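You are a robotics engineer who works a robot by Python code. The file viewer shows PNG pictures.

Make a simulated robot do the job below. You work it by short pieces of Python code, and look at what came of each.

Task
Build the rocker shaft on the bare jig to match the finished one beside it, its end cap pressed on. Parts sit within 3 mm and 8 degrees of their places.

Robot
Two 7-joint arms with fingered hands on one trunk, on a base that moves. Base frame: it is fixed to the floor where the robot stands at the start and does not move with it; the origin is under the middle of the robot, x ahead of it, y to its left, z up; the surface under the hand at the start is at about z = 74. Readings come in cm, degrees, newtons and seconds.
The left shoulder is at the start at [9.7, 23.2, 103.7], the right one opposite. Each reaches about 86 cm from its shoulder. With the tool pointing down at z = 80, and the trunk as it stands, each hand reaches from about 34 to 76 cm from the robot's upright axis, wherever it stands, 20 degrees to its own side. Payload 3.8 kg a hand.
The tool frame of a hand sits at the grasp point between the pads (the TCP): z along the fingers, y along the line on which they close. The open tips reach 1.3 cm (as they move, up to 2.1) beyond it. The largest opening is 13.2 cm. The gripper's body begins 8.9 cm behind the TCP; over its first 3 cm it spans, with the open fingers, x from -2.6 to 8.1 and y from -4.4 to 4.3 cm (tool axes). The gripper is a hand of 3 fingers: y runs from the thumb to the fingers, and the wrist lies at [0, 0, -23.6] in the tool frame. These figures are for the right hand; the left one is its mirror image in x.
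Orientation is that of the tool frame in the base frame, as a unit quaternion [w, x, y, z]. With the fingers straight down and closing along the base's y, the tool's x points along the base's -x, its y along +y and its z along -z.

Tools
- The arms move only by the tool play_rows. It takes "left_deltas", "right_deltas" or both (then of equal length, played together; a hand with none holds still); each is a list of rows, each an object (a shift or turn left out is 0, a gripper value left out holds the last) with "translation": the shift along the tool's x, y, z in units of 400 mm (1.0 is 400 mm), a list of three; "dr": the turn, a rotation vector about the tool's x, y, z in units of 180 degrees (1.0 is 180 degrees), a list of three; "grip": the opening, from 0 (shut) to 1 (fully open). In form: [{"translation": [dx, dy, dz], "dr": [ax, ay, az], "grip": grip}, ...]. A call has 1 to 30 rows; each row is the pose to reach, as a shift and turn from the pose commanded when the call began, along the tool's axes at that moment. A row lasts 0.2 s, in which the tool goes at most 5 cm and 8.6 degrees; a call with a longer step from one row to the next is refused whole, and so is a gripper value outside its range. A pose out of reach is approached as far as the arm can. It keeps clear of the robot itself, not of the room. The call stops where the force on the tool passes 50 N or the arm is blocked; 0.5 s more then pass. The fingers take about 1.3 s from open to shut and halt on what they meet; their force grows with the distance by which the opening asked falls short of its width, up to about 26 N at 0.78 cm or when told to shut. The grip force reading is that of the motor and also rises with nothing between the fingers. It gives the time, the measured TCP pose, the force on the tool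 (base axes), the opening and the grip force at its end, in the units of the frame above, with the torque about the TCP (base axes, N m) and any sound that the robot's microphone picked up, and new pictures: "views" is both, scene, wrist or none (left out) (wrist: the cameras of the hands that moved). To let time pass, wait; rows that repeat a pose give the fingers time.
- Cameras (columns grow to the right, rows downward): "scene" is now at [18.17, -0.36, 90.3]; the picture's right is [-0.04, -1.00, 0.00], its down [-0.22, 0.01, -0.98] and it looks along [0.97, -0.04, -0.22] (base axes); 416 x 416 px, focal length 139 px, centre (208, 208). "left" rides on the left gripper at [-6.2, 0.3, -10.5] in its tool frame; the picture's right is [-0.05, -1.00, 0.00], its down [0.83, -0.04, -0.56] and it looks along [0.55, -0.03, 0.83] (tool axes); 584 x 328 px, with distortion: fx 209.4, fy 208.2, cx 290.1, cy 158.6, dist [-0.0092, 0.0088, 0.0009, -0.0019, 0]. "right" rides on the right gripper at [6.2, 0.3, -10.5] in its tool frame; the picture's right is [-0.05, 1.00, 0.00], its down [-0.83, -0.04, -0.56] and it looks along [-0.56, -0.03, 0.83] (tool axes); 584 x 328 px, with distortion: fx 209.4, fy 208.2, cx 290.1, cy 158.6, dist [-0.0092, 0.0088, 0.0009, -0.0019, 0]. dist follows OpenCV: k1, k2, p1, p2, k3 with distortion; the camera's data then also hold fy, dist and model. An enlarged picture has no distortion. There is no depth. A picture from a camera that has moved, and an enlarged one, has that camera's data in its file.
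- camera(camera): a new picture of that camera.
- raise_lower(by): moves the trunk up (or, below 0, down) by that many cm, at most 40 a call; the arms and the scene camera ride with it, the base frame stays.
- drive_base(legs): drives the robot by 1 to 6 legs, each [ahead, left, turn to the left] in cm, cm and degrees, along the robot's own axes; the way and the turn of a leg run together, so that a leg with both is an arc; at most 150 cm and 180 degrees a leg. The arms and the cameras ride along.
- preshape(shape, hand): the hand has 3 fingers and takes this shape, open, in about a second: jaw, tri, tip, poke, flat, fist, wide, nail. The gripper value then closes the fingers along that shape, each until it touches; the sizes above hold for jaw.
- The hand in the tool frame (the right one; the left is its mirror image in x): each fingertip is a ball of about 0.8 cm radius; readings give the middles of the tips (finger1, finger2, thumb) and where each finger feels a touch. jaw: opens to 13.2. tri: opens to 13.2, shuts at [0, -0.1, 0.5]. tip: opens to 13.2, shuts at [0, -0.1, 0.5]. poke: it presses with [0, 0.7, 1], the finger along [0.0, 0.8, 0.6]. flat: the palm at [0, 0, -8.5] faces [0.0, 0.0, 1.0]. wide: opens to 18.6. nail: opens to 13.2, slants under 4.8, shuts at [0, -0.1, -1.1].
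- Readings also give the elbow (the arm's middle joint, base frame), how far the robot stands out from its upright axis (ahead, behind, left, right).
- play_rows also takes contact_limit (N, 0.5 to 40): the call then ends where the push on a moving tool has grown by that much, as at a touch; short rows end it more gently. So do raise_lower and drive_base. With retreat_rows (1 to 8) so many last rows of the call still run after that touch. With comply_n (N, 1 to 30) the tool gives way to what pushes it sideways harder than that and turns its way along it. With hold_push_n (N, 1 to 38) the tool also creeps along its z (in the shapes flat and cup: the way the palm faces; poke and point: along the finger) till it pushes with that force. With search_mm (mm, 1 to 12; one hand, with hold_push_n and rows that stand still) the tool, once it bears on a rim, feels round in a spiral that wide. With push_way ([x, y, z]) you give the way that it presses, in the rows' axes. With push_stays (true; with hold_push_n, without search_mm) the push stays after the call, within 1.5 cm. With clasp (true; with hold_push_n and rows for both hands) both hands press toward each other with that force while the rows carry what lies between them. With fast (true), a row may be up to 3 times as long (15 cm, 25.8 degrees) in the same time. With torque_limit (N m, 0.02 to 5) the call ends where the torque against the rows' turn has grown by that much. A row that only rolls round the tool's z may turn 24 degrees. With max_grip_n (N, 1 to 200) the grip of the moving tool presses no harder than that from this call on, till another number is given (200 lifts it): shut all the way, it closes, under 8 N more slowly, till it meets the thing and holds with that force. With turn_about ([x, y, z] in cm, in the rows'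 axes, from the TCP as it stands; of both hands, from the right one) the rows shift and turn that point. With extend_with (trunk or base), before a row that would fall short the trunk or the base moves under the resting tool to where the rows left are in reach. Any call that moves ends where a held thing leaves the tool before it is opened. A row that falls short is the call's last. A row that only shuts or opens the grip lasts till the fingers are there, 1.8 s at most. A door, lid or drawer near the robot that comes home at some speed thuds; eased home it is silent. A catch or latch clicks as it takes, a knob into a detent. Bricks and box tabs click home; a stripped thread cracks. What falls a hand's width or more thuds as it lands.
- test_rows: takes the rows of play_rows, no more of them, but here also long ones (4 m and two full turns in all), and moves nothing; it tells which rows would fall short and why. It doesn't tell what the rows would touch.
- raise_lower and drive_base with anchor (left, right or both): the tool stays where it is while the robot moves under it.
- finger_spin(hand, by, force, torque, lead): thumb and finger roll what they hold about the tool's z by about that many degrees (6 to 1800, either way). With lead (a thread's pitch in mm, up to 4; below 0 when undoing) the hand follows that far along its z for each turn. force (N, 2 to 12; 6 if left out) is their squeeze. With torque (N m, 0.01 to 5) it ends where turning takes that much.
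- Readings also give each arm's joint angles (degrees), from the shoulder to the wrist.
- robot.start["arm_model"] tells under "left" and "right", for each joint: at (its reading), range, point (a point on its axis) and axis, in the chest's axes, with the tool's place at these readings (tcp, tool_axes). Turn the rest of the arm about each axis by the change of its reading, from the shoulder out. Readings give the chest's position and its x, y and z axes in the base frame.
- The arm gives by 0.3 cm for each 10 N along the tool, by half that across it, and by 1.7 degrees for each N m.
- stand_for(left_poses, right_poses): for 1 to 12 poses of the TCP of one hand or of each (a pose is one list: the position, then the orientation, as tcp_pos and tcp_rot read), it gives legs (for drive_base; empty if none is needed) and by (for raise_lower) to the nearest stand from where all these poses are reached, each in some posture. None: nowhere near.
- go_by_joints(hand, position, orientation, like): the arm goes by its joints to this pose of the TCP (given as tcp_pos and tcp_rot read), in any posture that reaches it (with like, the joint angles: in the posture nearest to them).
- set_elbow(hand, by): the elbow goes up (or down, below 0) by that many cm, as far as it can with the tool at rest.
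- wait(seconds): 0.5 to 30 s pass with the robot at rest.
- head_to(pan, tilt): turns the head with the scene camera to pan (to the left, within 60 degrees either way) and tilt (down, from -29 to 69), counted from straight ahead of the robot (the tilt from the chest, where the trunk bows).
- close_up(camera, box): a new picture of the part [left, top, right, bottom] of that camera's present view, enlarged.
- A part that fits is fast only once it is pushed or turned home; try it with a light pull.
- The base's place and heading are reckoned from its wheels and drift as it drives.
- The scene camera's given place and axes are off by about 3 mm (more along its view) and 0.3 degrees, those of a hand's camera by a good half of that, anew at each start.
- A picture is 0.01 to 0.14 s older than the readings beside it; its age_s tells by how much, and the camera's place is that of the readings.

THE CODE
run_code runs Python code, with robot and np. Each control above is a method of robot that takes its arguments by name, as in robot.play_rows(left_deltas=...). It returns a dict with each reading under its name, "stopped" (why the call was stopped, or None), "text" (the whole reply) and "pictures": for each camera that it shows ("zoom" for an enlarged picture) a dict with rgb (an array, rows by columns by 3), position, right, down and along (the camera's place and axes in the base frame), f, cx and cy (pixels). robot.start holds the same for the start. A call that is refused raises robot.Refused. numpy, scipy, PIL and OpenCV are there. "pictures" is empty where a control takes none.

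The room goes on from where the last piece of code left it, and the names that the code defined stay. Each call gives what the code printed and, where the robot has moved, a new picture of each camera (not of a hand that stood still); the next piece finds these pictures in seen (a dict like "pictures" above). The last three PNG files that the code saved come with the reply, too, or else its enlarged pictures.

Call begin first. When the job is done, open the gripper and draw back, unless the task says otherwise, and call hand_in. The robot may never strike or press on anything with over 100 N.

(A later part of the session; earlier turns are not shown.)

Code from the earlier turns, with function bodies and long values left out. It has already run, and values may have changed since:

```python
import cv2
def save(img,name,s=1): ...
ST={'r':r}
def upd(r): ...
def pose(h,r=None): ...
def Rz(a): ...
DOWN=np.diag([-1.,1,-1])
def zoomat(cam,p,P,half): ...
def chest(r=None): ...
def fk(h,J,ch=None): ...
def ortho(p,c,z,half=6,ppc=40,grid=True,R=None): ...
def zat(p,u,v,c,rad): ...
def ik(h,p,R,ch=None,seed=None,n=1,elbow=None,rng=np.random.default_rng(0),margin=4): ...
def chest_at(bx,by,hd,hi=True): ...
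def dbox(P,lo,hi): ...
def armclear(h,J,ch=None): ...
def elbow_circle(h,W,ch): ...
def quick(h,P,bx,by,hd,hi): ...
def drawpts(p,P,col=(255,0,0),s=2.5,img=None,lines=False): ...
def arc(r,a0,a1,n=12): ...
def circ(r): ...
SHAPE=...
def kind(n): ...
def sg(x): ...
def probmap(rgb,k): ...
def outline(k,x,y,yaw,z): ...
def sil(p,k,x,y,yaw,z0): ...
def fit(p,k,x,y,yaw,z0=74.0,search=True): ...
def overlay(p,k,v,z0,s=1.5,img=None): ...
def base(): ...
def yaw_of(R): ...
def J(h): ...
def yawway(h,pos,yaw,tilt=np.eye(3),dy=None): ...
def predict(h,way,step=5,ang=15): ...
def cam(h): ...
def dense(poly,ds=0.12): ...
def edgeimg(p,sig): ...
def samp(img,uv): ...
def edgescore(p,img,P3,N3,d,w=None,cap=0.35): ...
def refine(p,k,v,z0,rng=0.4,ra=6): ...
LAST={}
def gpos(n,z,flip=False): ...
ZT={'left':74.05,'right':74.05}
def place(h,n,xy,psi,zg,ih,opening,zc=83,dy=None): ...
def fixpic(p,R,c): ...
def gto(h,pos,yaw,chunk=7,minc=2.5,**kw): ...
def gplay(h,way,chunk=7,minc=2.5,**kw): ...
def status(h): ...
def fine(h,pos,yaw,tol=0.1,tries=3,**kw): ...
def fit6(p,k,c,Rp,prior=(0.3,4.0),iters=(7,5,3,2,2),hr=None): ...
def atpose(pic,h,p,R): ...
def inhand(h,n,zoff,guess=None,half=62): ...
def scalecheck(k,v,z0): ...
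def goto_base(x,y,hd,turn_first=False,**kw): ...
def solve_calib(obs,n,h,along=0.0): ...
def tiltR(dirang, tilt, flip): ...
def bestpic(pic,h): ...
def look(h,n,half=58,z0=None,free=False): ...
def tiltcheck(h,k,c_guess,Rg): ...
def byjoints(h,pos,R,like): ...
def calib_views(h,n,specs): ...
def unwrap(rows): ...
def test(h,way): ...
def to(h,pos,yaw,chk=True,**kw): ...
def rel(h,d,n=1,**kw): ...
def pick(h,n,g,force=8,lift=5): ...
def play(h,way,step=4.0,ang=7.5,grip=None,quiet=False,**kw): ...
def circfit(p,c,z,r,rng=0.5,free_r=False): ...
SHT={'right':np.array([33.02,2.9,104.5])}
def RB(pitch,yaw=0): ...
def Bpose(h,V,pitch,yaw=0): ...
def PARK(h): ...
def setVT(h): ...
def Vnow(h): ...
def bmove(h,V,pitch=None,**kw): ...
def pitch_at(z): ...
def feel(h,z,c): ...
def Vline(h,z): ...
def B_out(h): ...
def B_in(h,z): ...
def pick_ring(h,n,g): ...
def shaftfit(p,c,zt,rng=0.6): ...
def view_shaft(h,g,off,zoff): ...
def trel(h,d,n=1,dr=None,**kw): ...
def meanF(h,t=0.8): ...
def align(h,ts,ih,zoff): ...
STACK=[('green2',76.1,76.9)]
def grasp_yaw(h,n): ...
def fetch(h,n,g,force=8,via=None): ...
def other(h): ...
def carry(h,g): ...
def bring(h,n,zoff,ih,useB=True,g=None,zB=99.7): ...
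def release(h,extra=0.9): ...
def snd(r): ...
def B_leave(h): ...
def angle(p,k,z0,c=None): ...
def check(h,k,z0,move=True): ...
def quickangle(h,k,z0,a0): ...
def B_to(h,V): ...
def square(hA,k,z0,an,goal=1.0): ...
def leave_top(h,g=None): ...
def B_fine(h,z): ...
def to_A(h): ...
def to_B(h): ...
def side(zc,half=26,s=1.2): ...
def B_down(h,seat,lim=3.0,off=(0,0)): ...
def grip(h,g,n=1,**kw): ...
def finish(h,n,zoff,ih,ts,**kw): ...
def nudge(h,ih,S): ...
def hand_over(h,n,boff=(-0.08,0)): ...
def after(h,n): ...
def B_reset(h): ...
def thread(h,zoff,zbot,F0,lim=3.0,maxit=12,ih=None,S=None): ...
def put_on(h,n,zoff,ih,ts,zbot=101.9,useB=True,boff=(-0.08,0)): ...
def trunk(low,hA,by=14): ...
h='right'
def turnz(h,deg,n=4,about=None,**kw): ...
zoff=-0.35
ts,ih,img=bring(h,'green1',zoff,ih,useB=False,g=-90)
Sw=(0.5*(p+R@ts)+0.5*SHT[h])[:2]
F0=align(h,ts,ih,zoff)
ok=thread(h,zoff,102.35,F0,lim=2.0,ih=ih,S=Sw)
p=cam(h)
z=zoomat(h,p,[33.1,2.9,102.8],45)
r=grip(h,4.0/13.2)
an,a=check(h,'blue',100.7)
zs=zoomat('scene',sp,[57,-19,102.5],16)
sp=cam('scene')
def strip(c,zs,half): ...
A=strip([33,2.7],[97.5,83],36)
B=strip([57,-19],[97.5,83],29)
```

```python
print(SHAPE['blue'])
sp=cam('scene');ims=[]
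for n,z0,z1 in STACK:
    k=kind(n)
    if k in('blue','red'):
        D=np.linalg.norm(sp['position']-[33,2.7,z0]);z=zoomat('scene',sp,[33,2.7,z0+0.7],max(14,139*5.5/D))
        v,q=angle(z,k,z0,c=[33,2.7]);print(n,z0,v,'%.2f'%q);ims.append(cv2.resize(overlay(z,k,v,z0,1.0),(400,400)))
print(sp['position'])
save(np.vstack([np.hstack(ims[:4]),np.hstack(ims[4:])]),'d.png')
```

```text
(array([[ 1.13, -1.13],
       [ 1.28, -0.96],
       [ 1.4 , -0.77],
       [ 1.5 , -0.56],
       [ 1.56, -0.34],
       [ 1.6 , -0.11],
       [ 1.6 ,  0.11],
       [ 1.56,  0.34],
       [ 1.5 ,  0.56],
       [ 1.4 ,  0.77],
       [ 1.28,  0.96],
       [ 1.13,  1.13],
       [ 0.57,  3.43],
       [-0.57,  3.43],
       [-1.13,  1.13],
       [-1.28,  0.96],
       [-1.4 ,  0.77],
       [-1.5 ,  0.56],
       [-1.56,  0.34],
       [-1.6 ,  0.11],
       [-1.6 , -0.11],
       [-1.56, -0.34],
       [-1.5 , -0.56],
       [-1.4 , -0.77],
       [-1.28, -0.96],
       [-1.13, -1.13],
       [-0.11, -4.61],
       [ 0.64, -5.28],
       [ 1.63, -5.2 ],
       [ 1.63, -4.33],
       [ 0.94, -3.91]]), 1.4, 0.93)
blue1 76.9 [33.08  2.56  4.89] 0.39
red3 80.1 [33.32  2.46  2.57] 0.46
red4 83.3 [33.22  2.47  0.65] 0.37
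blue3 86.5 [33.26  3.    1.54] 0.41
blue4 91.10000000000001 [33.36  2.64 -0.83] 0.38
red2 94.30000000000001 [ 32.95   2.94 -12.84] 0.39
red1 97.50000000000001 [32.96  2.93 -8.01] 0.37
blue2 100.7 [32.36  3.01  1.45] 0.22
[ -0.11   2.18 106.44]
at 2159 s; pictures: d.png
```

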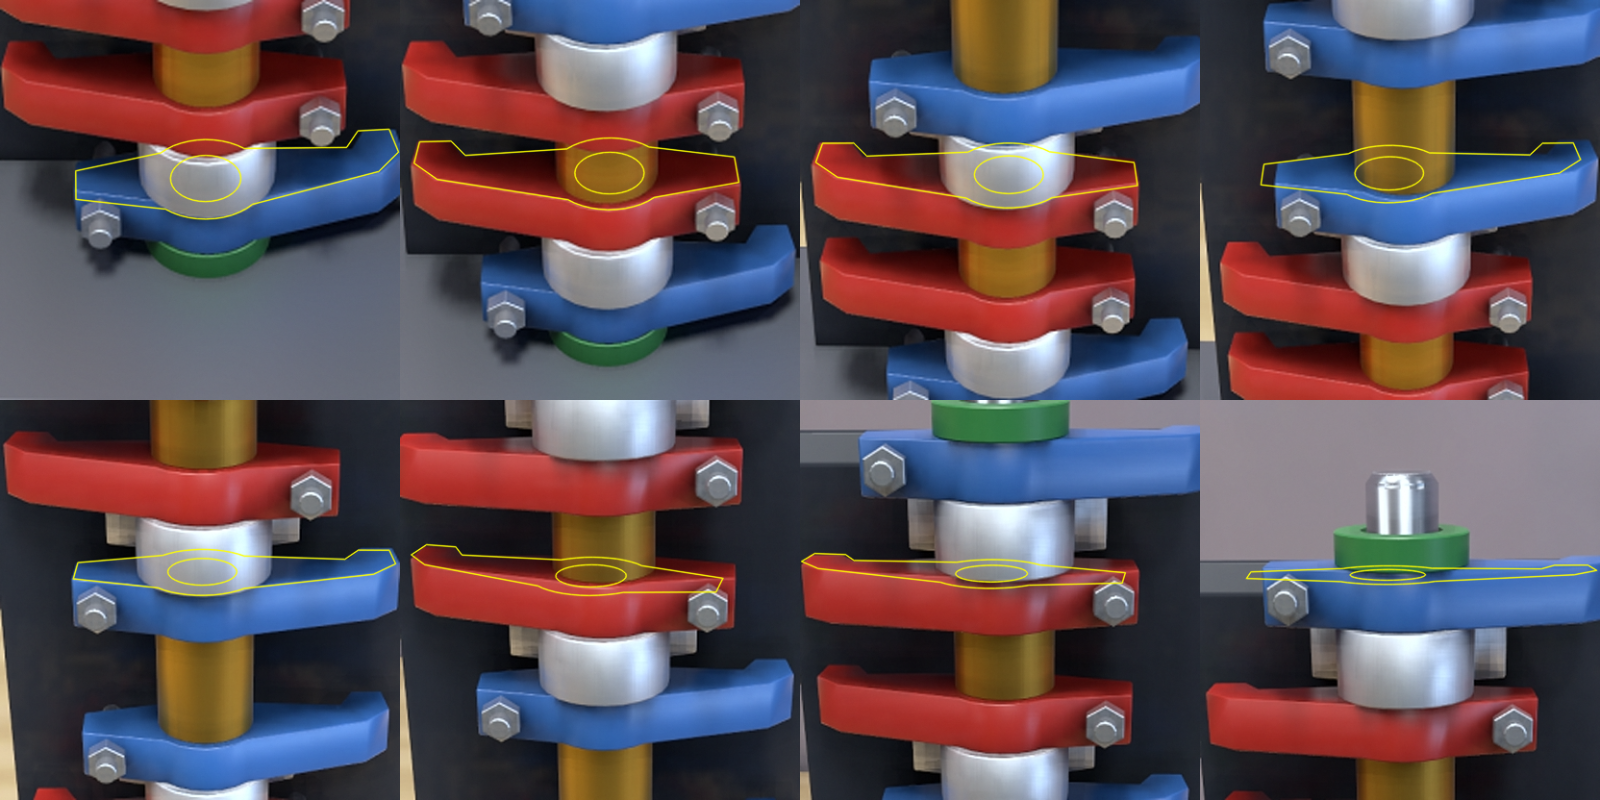

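```python
gto(h,[33,-34,100],-110,chunk=12,grip=4.9/13.2);trunk(True,'right',by=12)
gto(h,[32,-46.7,80.5],-110,chunk=12,grip=4.9/13.2);status(h)
a=look(h,'cap');print(SHAPE['cap'][1:],np.linalg.norm(SHAPE['cap'][0][0]))
sp=cam('scene');zs=zoomat('scene',sp,[32,-46.7,75],14)
save(np.hstack([a,cv2.resize(zs['rgb'],(425,425))]),'d.png')
```

```text
chest [-15.51, 2.07, 105.93] None [-20.05, 2.2, 0.2]
right [ 31.89 -46.83  80.29] yaw -110.2 F [0.6, 0.1, 0.0] w 4.95 gf 0.0 J [82, 93, -60, 84, -83, 81, -146] E [2.0, -51.0, 108.0] clear [38.4, 25.4, 12.8, 45.1]
cap [ 31.9  -46.68   0.  ] q 0.71 -> [ 31.87 -46.65   0.  ] e 0.85
(1.8, 0) 1.47
at 2167 s; pictures: scene, right, left, d.png
```

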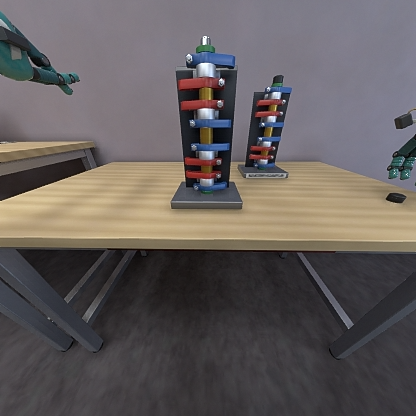

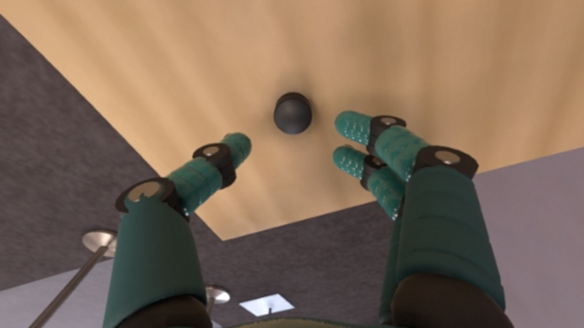

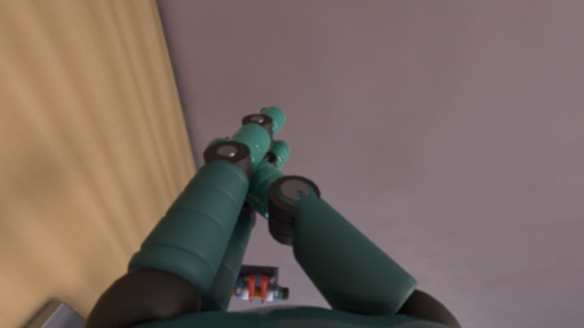

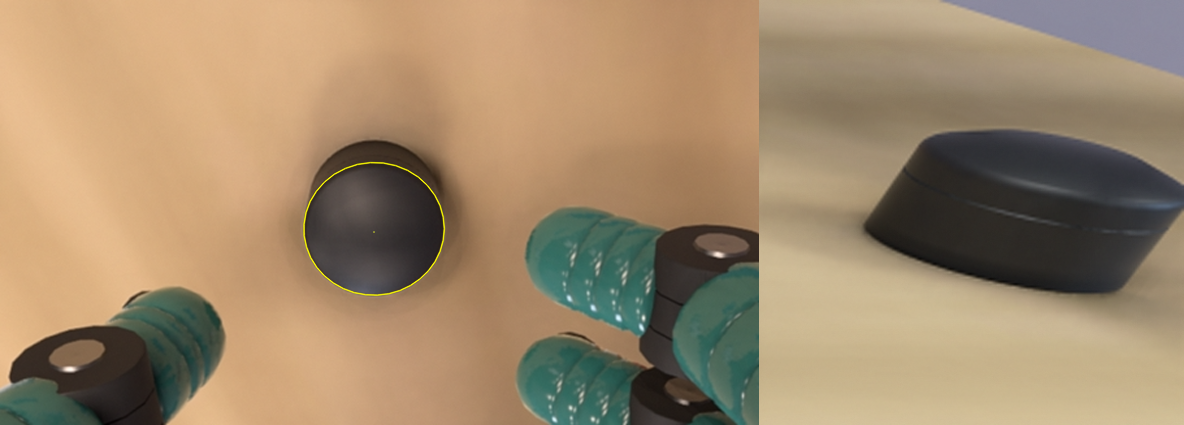

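```python
zg,ih,b=pick(h,'cap',-110,force=8,lift=5);zoff=zg-ZT[h];status(h);print(zoff,ih);save(b,'d.png')
```

```text
table touch at 75.39
gripped at [ 31.88 -46.64  75.45] F [0.9, 0.1, 0.2] w 2.31 tips [[1.23, 1.95, 0.56], [-1.18, 2.23, 0.46], [-0.02, -1.96, 0.49]] touch [[0.6, 1.42, 0.51], None, [-0.16, -1.49, 0.67]]
lifted w 2.29 gf 8.0
in hand cap [-0.21  0.35  0.  ] e 0.67
right [ 31.87 -46.57  80.57] yaw -109.7 F [0.7, 0.6, -0.1] w 2.29 gf 8.0 J [82, 93, -61, 85, -83, 80, -146] E [2.0, -51.0, 109.0] clear [38.2, 25.6, 12.9, 45.4]
1.4399999999999977 [-0.21  0.35  0.  ]
at 2176 s; pictures: scene, right, d.png
```

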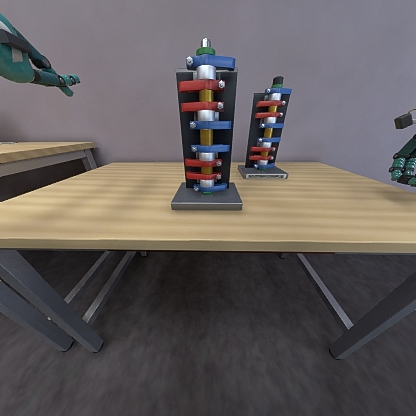

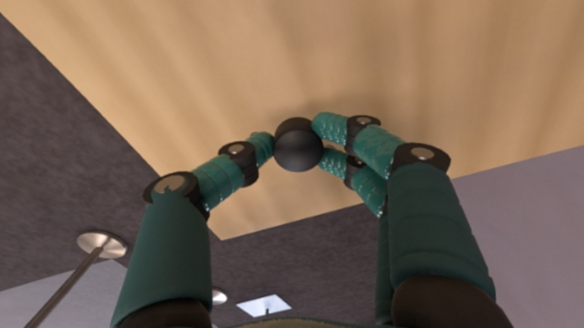

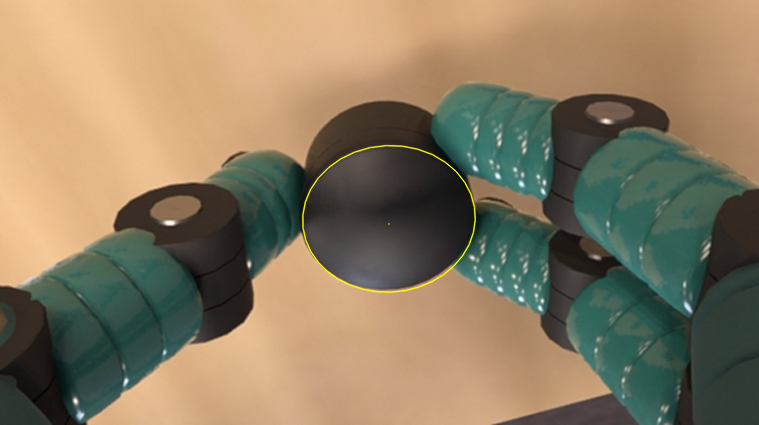

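```python
print(ST['r'][h+'_fingertips'],ST['r'].get(h+'_touch'))
gto(h,[33,-36,97],-110,chunk=12,step=2.5)
trunk(False,'right');status(h)
ims=[]
for g in (-90,-180):
    gto(h,[28,-8,107.0],g,chunk=12,step=2.5);fine(h,[28,-8,107.0],g,tol=0.25,tries=1);upd(robot.wait(seconds=0.5));status(h)
    p,R=pose(h);print('tilt',np.degrees(R[:2,2]))
    sp=cam('scene');zs=zoomat('scene',sp,p+[0,0,-0.4],14);ims.append(cv2.resize(zs['rgb'],(600,600),interpolation=cv2.INTER_CUBIC));LAST['cap%d'%g]=(zs,p,R)
print(ST['r'][h+'_fingertips'],ST['r'].get(h+'_touch'))
save(np.hstack(ims),'d.png')
```

```text
[[1.2, 1.96, 0.45], [-1.18, 2.23, 0.46], [0.02, -1.8, 0.38]] [[0.81, 1.52, 0.47], [-0.86, 1.55, 0.42], [-0.02, -1.18, 0.42]]
chest [-21.72, 2.1, 118.25] None [-20.05, 2.2, 0.2]
right [ 33.04 -35.92  97.  ] yaw -110.2 F [-0.1, -0.7, 0.1] w 2.29 gf 8.1 J [80, 70, -69, 76, -86, 89, -136] E [4.0, -45.0, 121.0] clear [28.2, 19.1, 29.4, 43.8]
right [ 28.19  -8.   106.87] yaw -89.8 F [0.4, -0.2, -0.6] w 2.18 gf 8.2 J [97, 47, -65, 88, -82, 100, -117] E [13.0, -33.0, 125.0] clear [10.0, 25.0, 39.3, 48.8]
tilt [-0.16  0.16]
right [ 27.98  -8.06 107.03] yaw 179.9 F [-1.0, 0.7, -0.4] w 2.18 gf 7.8 J [100, 48, -70, 88, -79, 97, -27] E [12.0, -33.0, 127.0] clear [10.2, 25.1, 39.5, 48.9]
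tilt [-0.34  0.11]
[[1.2, 1.96, 0.45], [-1.18, 2.11, 0.52], [-0.01, -1.84, 0.4]] [[0.88, 1.44, 0.42], [-0.82, 1.58, 0.4], [0.05, -1.21, 0.39]]
at 2193 s; pictures: scene, right, left, d.png
```

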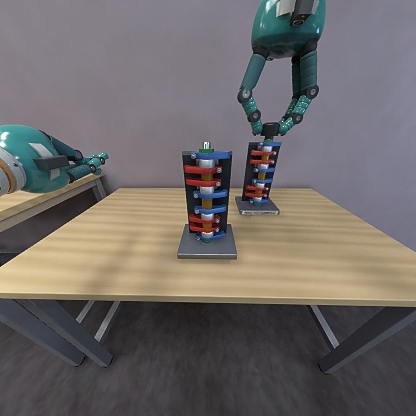

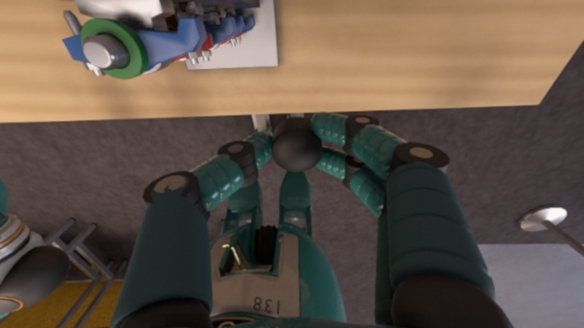

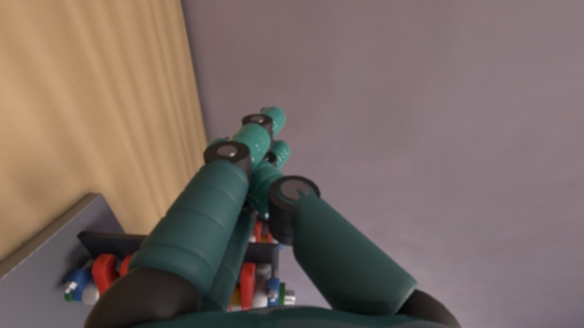

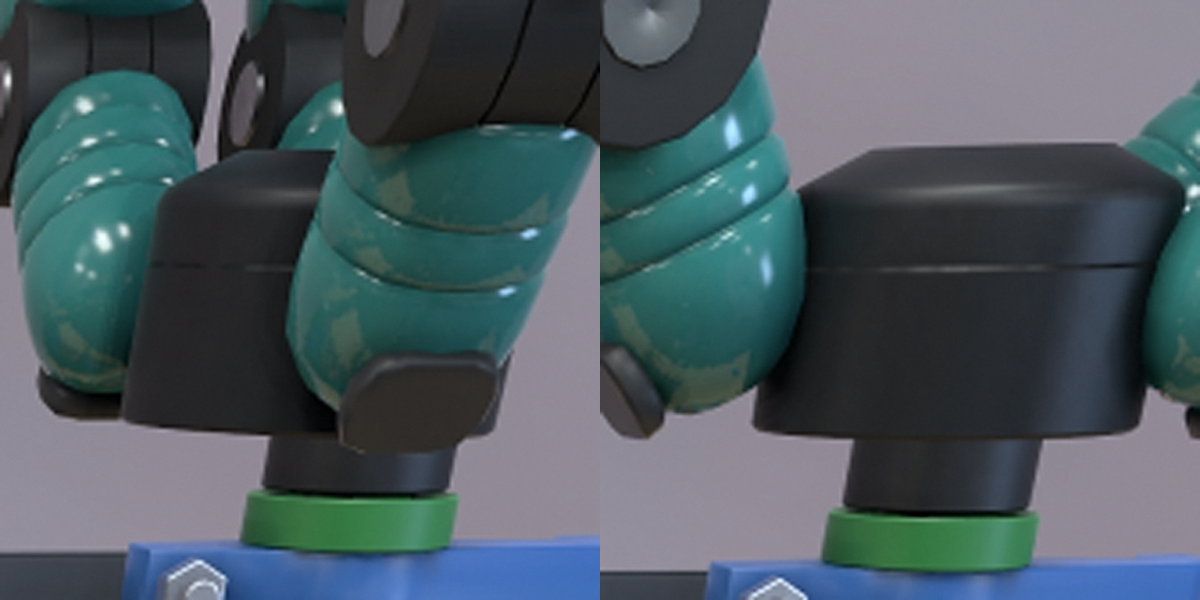

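```python
gto(h,[31,-6,108.5],-90,chunk=12,step=2.5)
P=SHT[h]-Rz(-90)@DOWN@np.array([4.5,0,0])+[0,0,zoff+2.0]
gto(h,P,-90,chunk=12,minc=2,step=2.5)
ih,a=inhand(h,'cap',zoff,[-0.12,0.28,0]);ih[2]=0
ts,b=view_shaft(h,-90,(4.5,0),zoff);status(h);print(ST['r'][h+'_fingertips'])
save(np.hstack([a,b]),'d.png')
```

```text
in hand cap [-0.2   0.31  0.  ] e 0.66
shaft in tool [4.7  0.05 3.45] expected [4.6  0.05 3.45] world [ 33.08   3.   104.5 ] e 0.63 tilt [-0.24 -0.08]
right [ 33.02  -1.69 107.96] yaw -90.3 F [-0.4, 0.7, -0.5] w 2.23 gf 7.9 J [103, 32, -67, 65, -84, 101, -124] E [14.0, -24.0, 126.0] clear [9.7, 22.9, 40.3, 43.9]
[[1.22, 1.92, 0.4], [-1.18, 2.11, 0.52], [-0.02, -1.84, 0.4]]
at 2200 s; pictures: scene, right, d.png
```

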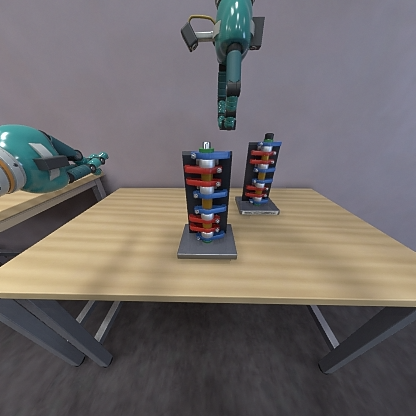

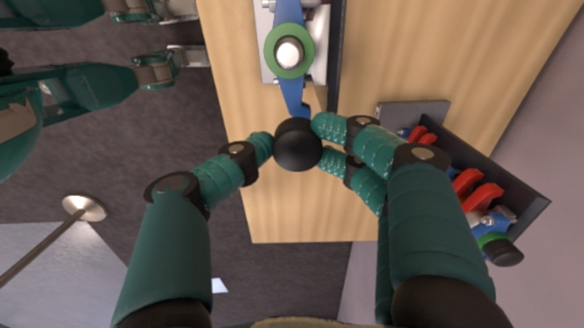

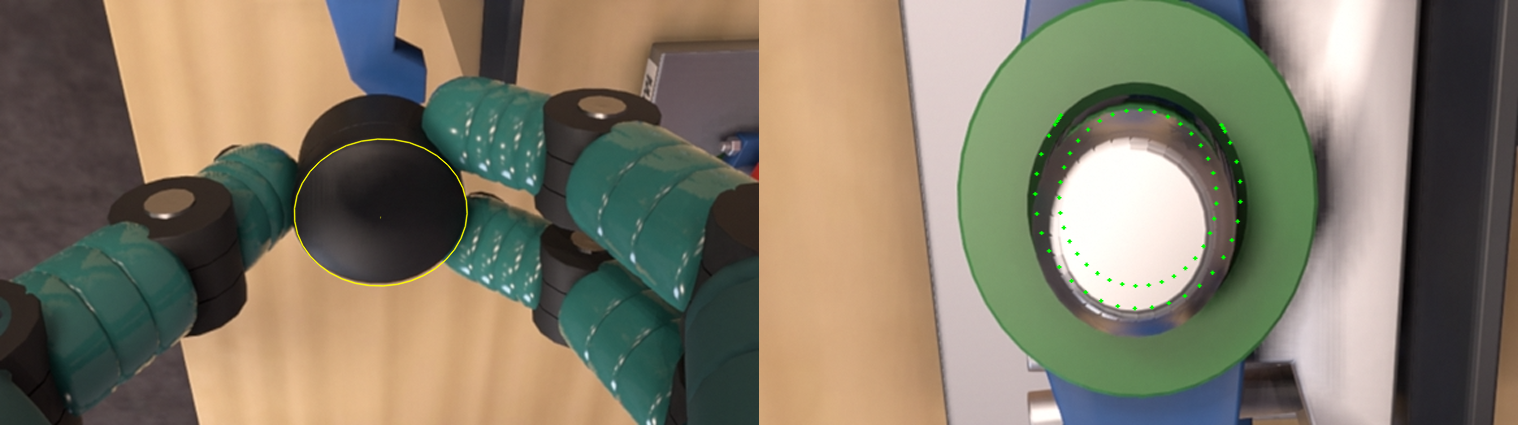

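```python
ts=np.array([4.49,-0.02,3.45]);ih=np.array([-0.17,0.30,0])
p,R=pose(h);Sw=(0.5*(p+R@ts)+0.5*SHT[h])[:2];print(Sw)
F0=align(h,ts,ih,zoff);nudge(h,ih,Sw);status(h)
def two(zc):
    p=cam(h);z=zoomat(h,p,[33.1,2.9,zc],45);LAST['zh']=z
    sp=cam('scene');zs=zoomat('scene',sp,[33,2.7,zc],13);LAST['zs']=zs
    save(np.hstack([cv2.resize(z['rgb'],(1068,600),interpolation=cv2.INTER_CUBIC),cv2.resize(zs['rgb'],(600,600),interpolation=cv2.INTER_CUBIC)]),'d.png')
two(104.5)
```

```text
[33.05  2.85]
aligned at [ 32.65   3.04 106.28] F0 [-0.11 -0.29 -0.06]
rest error [ 0.1  -0.02]
right [ 32.65   3.04 106.28] yaw -90.3 F [0.5, -0.7, 0.2] w 2.23 gf 7.6 J [104, 25, -68, 60, -85, 99, -122] E [14.0, -20.0, 125.0] clear [8.2, 24.5, 38.8, 44.2]
at 2203 s; pictures: scene, right, d.png
```

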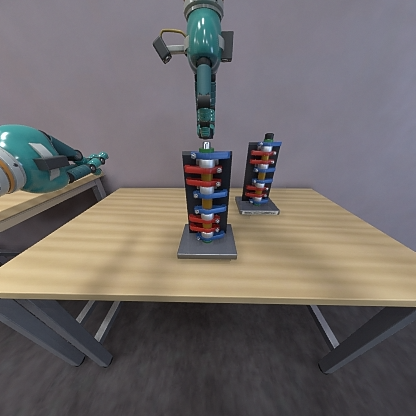

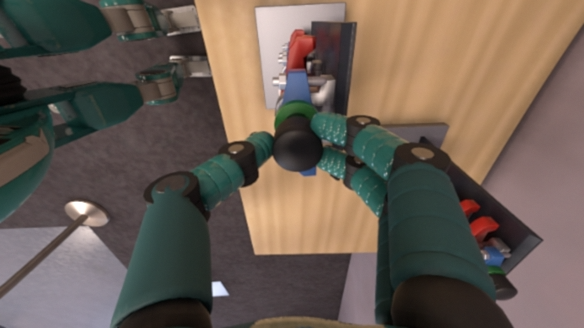

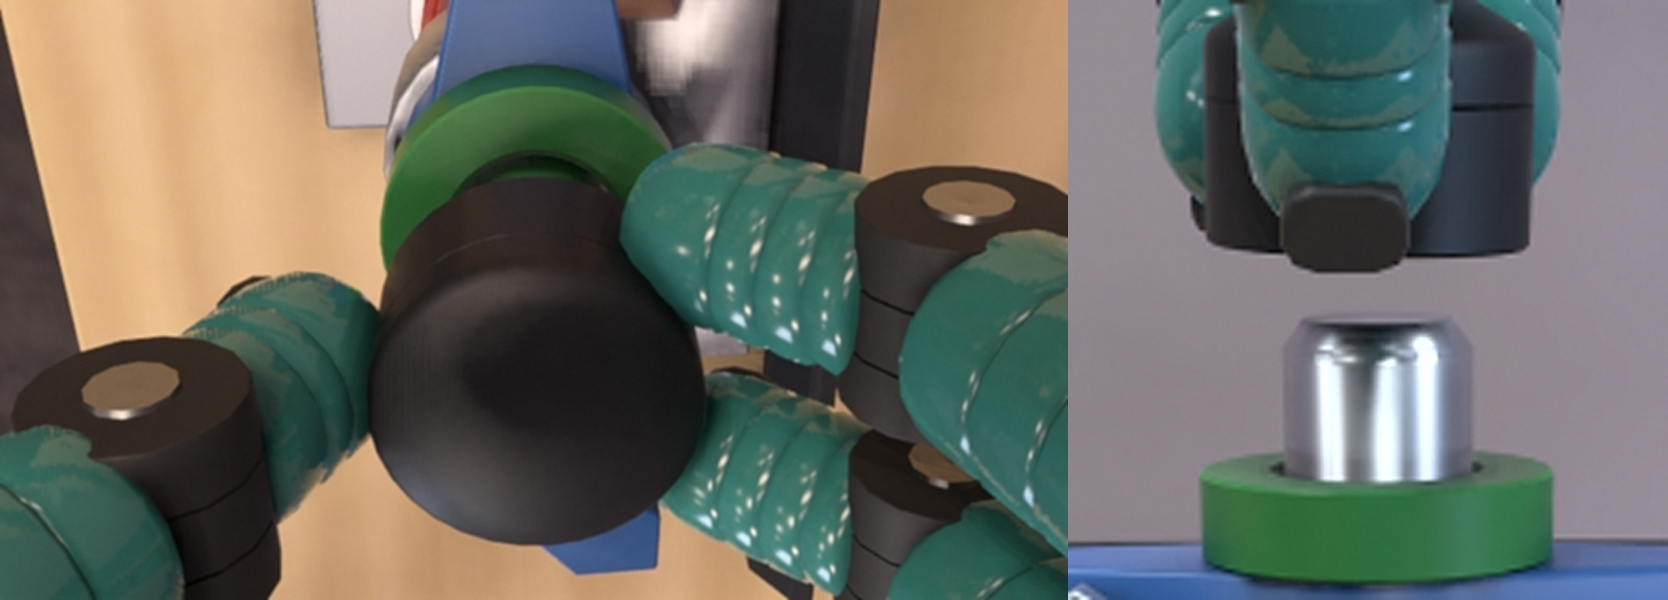

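```python
rel(h,[0.05,-0.09,0],1);upd(robot.wait(seconds=0.5));F0=meanF(h);print(pose(h)[0],F0)
r=rel(h,[0,0,-1.9],24,contact_limit=2.5);print(r['stopped']);snd(r)
print('bottom',pose(h)[0]-[0,0,zoff],'dF',meanF(h)-F0,ST['r'][h+'_grip_width']);two(104.0)
```

```text
[ 32.67   2.92 106.33] [-0.06 -0.13  0.  ]
None
bottom [ 32.72   3.07 103.08] dF [ 0.85 -0.11  2.17] 2.22
at 2210 s; pictures: scene, right, d.png
```

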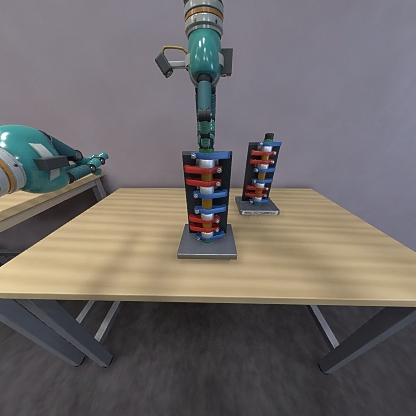

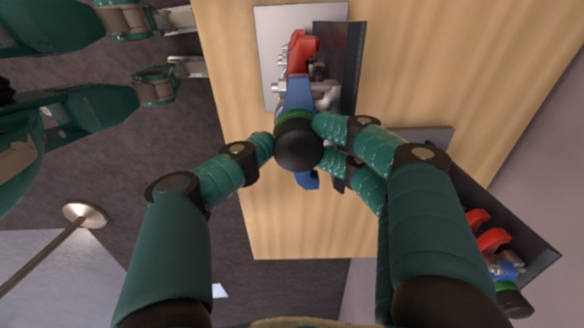

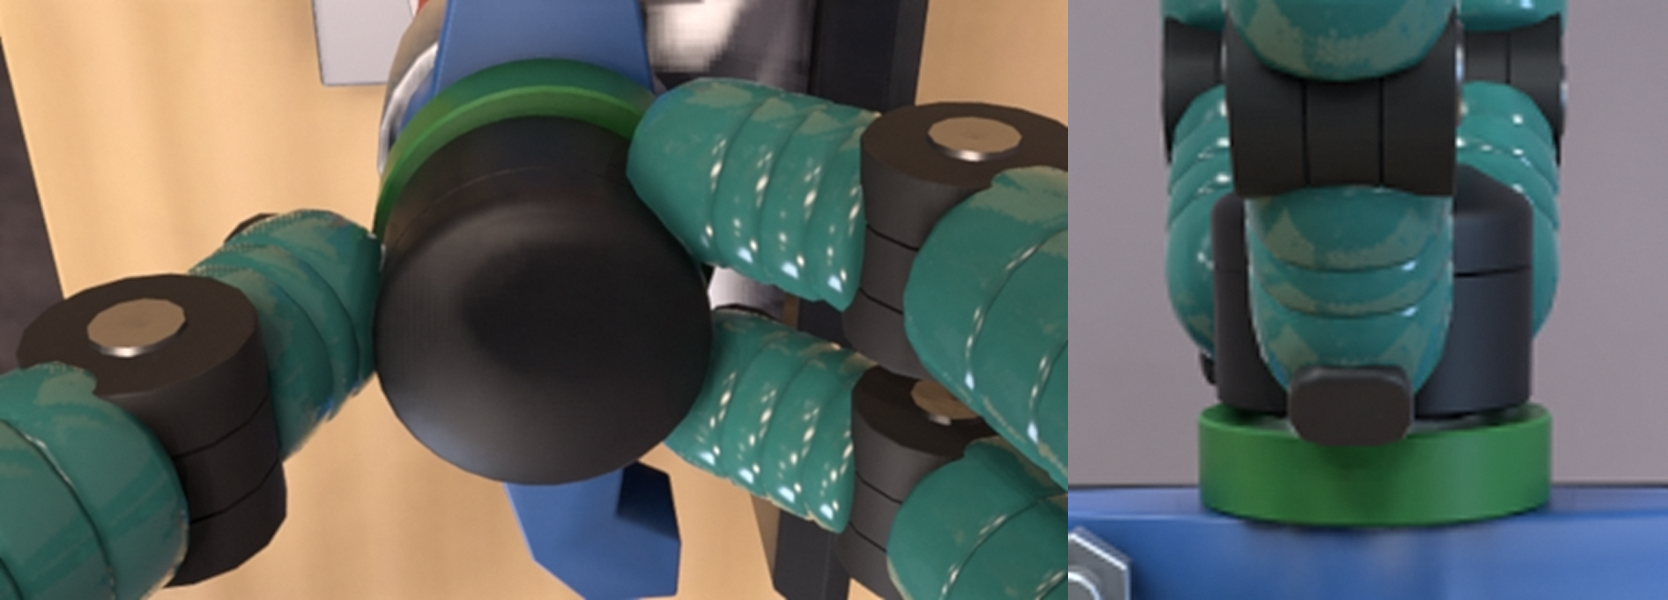

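```python
release(h,0.9);status(h)
def capcmp():
    sp=cam('scene');a=zoomat('scene',sp,[33,2.7,103.6],12);b=zoomat('scene',sp,[57,-19,103.6],10);LAST['ca']=a;LAST['cb']=b
    return np.hstack([cv2.resize(x['rgb'],(700,700),interpolation=cv2.INTER_CUBIC) for x in (a,b)])
im0=capcmp();CA0=LAST['ca'];save(im0,'d.png')
```

```text
right [ 32.66   3.27 110.41] yaw -90.3 F [-0.5, 0.5, -0.1] w 3.33 gf 0.1 J [108, 24, -67, 56, -84, 102, -124] E [14.0, -20.0, 127.0] clear [12.4, 26.7, 43.0, 44.3]
at 2214 s; pictures: scene, right, d.png
```

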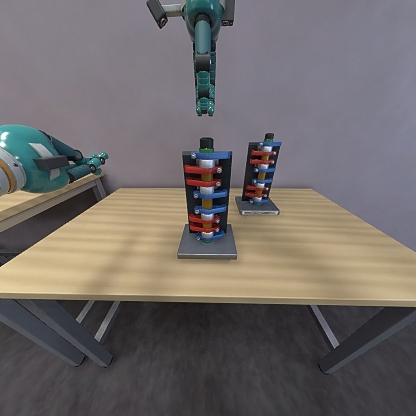

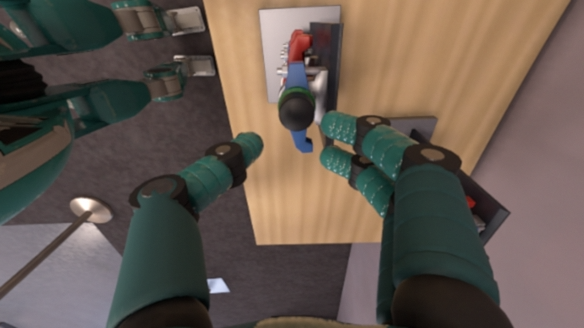

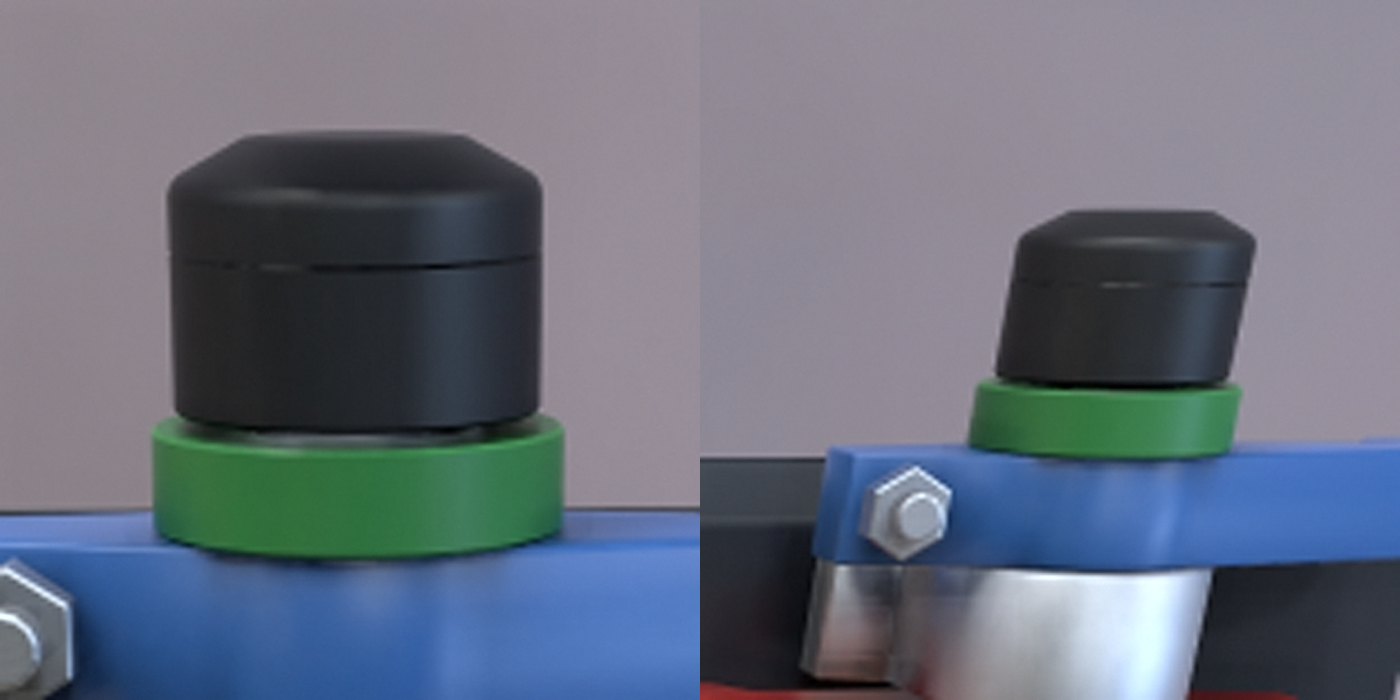

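```python
r=upd(robot.raise_lower(by=-0.8,anchor='both'));print(r['chest position'])
r=grip(h,0.0,max_grip_n=200);print(r[h+'_fingertips'],r[h+'_grasp_force'])
gto(h,[32.82,2.9,107.3],-90,chunk=12,minc=2,step=1.5);fine(h,[32.82,2.9,107.2],-90,tol=0.12,tries=3)
F0=meanF(h);print(pose(h)[0],F0)
r=rel(h,[0,0,-1.4],16,contact_limit=2.5);print(r['stopped']);snd(r)
print(pose(h)[0],'dF',meanF(h)-F0,ST['r'][h+'_fingertips'],ST['r'].get(h+'_touch'));two(105.0)
```

```text
[-21.23, 2.07, 117.86]
[[1.19, 0.36, 0.32], [-1.25, 0.27, 0.41], [-0.05, 0.11, 0.07]] 26.1
[ 32.81   2.97 107.25] [-0.04 -0.19 -0.04]
stopped in row 14 (right hand): the force on the tool changed by as much as was asked; the commanded pose now lies on the row's line, as far along as the tool got
[ 32.78   2.86 106.38] dF [0.19 0.42 0.72] [[1.19, 0.36, 0.32], [-1.24, 0.09, 0.43], [-0.05, 0.11, 0.07]] None
at 2225 s; pictures: scene, right, d.png
```

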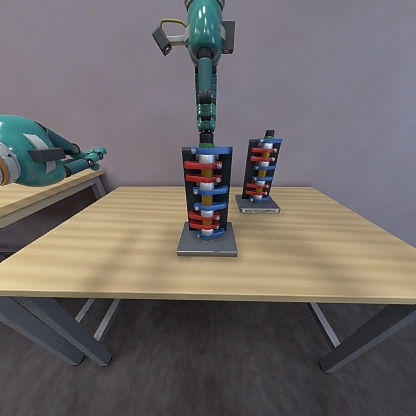

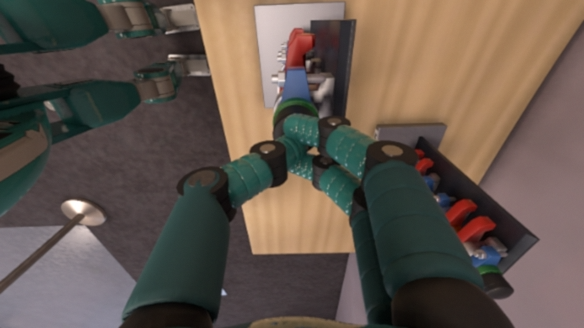

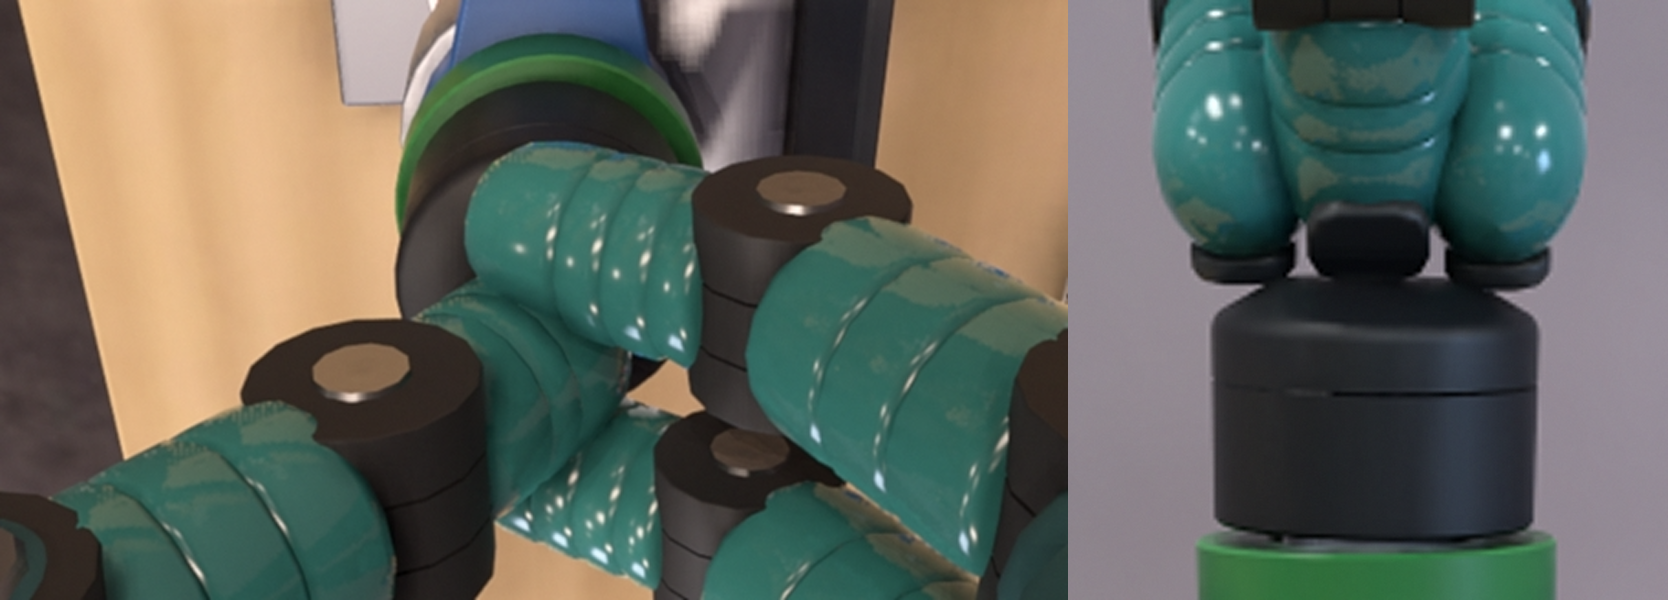

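```python
for f in (8,15,22):
    r=upd(robot.play_rows(right_deltas=[{}]*8,hold_push_n=f))
    print(f,r['stopped'],r[h+'_tcp_pos'] if h+'_tcp_pos' in r else pose(h)[0],r[h+'_wrist_force'],r[h+'_fingertips']);snd(r)
    if r['stopped'] or np.linalg.norm(r[h+'_wrist_force'][:2])>7: break
print(r['text']);two(104.5)
```

```text
8 None [32.84, 2.83, 106.31] [2.2, -0.9, 8.2] [[1.19, 0.36, 0.32], [-1.23, 0.11, 0.28], [-0.05, 0.11, 0.07]]
SOUND heard: snap
15 None [32.84, 2.83, 106.29] [3.0, -1.3, 15.3] [[1.19, 0.36, 0.32], [-1.23, 0.11, 0.28], [-0.05, 0.11, 0.07]]
22 None [32.84, 2.83, 106.27] [3.3, -0.9, 20.5] [[1.19, 0.36, 0.32], [-1.23, 0.11, 0.28], [-0.05, 0.11, 0.07]]
time: 2230.6
left_tcp_pos: [31.33, 27.09, 102.48]
left_tcp_rot: [0.488, -0.507, 0.509, -0.496]
left_wrist_force: [0.3, 0.6, -0.2]
left_mean force: [-0.03, -0.08, 0.12]
left_torque: [0.05, 0.01, -0.02]
left_grip_width: 0.0
left_grasp_force: 0.1
left_shape: flat
left_fingertips: [[-1.2, 1.23, 1.5], [1.16, 0.79, 1.41], [0.03, 3.83, -1.01]]
left_joint angles: [47.2, 73.3, -65.2, 135.0, -29.7, -73.0, -77.9]
left_elbow: [-2.62, 54.42, 110.9]
right_tcp_pos: [32.84, 2.83, 106.27]
right_tcp_rot: [0.003, 0.706, 0.708, 0.003]
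right_wrist_force: [3.3, -0.9, 20.5]
right_mean force: [3.45, -1.0, 20.87]
right_torque: [-0.08, 0.02, 0.05]
right_grip_width: 0.01
right_grasp_force: 26.9
right_shape: jaw
right_fingertips: [[1.19, 0.36, 0.32], [-1.23, 0.11, 0.28], [-0.05, 0.11, 0.07]]
right_joint angles: [106.0, 26.6, -68.6, 62.6, -85.0, 98.7, -121.0]
right_elbow: [15.3, -20.84, 124.88]
right joints allow a turn about the tool's z of: [290.0, -50.0]
trunk travel left (down, up): [-47.5, 0.7]
robot x, y, heading: [-20.05, 2.2, 0.2]
stands out: [57.8, 28.0, 58.3, 31.3]
chest position: [-21.17, 2.15, 117.72]
chest axes: [[0.9878, 0.0035, -0.1555], [-0.0036, 1.0, 0.0001], [0.1555, 0.0004, 0.9878]]
head pan, tilt: [0.0, 29.9]
at 2231 s; pictures: scene, d.png
```

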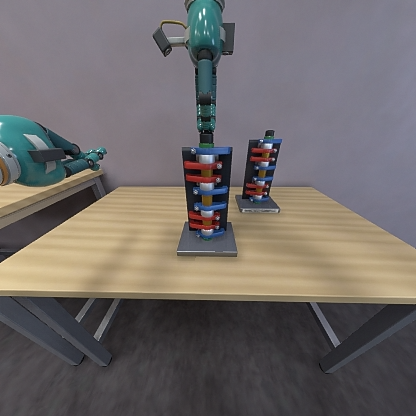

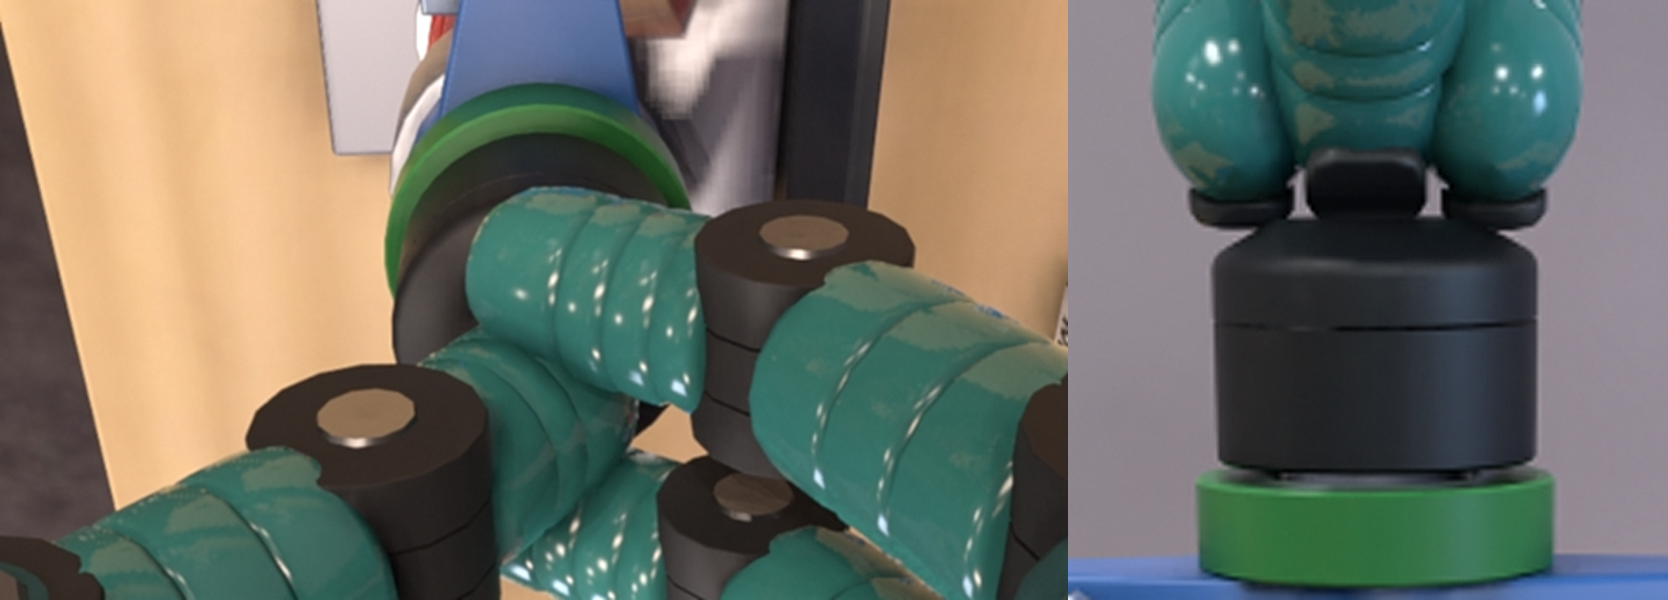

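```python
rel(h,[0,0,1.0],5);rel(h,[0,0,1.5],3);r=grip(h,4.6/13.2)
gto(h,[32.75,2.92,107],-90,chunk=12,minc=2,step=1.5);fine(h,[32.75,2.92,106.6],-90,tol=0.12,tries=2)
r=rel(h,[0,0,-1.8],12,contact_limit=2.5);print(r['stopped'],pose(h)[0])
F0=meanF(h);r=grip(h,0.0,max_grip_n=6);snd(r);print(r[h+'_grip_width'],r.get(h+'_touch'));F1=meanF(h);print('grip dF',F1-F0,pose(h)[0])
for i in range(6):
    r=rel(h,[0,0,0.05],1);snd(r);F=meanF(h,0.6)-F0;print(pose(h)[0],F)
    if F[2]<-2.0: break
two(104.0)
```

```text
None [ 32.77   2.95 104.78]
2.2 [[0.81, 1.52, 0.38], [-0.82, 1.58, 0.55], [-0.04, -1.15, 0.46]]
grip dF [ 2.18 -0.08 -0.33] [ 32.85   3.03 104.88]
[ 32.84   3.02 104.9 ] [ 2.91  0.04 -0.19]
[ 32.84   3.02 104.9 ] [ 2.73  0.29 -0.23]
[ 32.84   3.02 104.9 ] [ 2.69  0.13 -0.4 ]
[ 32.75   3.02 104.92] [ 2.56  0.22 -2.01]
at 2247 s; pictures: scene, right, d.png
```

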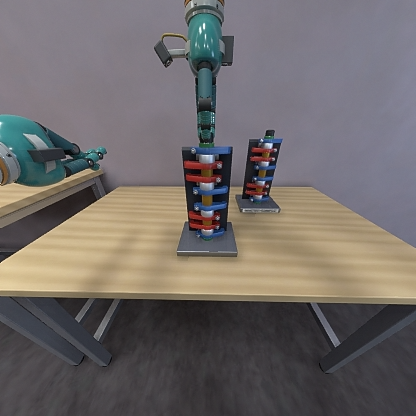

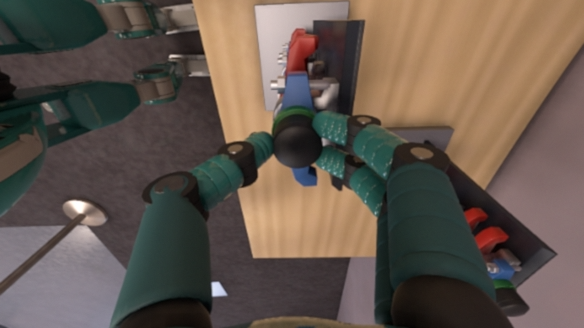

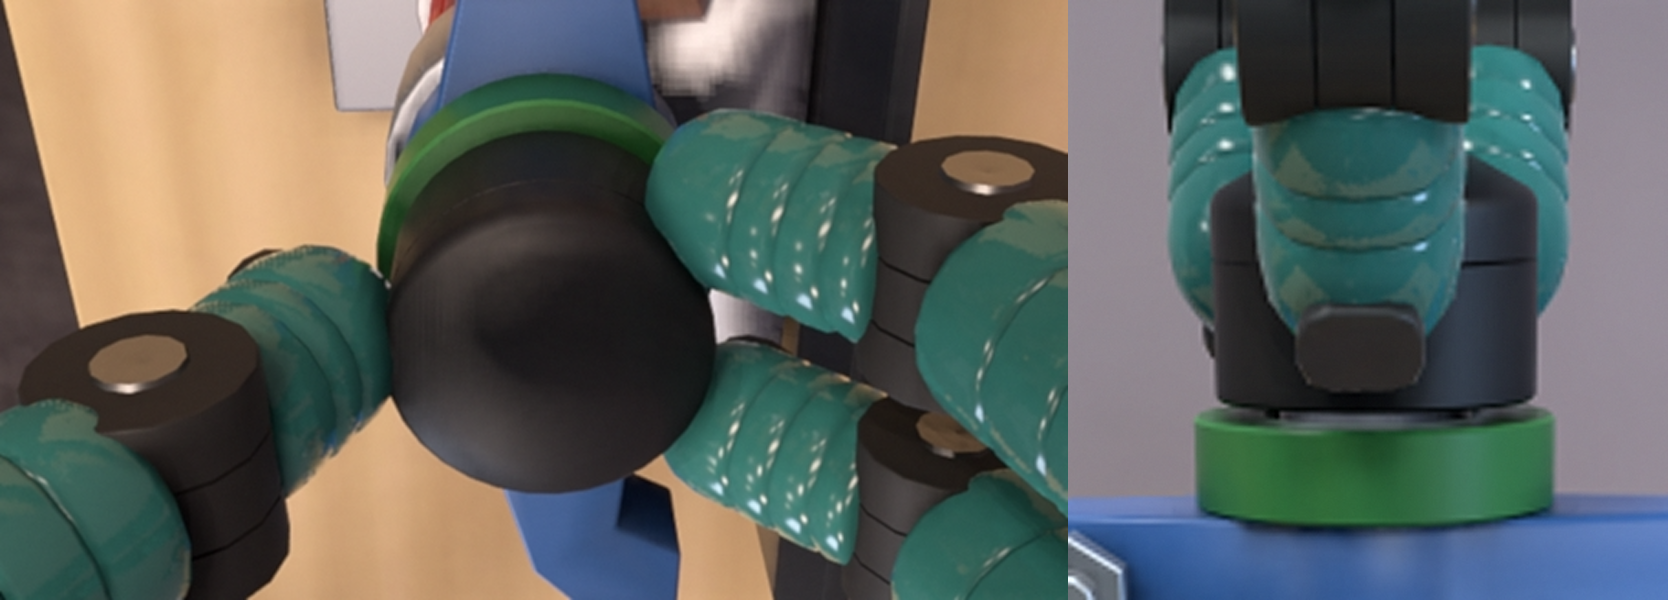

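```python
rel(h,[0,0,-0.15],1);r=grip(h,4.2/13.2);snd(r);rel(h,[0,0,1.5],3);rel(h,[0,0,3.0],3)
gto(h,[23,0,109],-90,chunk=12,grip=0.8);gto(h,[21,2.9,104],180,chunk=12,grip=0.8);status(h)
save(capcmp(),'d.png')
```

```text
right [ 20.97   2.8  103.88] yaw 180.0 F [0.0, -0.4, 1.8] w 10.49 gf 0.1 J [105, 36, -72, 97, -79, 92, -7] E [15.0, -26.0, 126.0] clear [10.7, 33.5, 36.5, 56.1]
at 2257 s; pictures: scene, right, d.png
```

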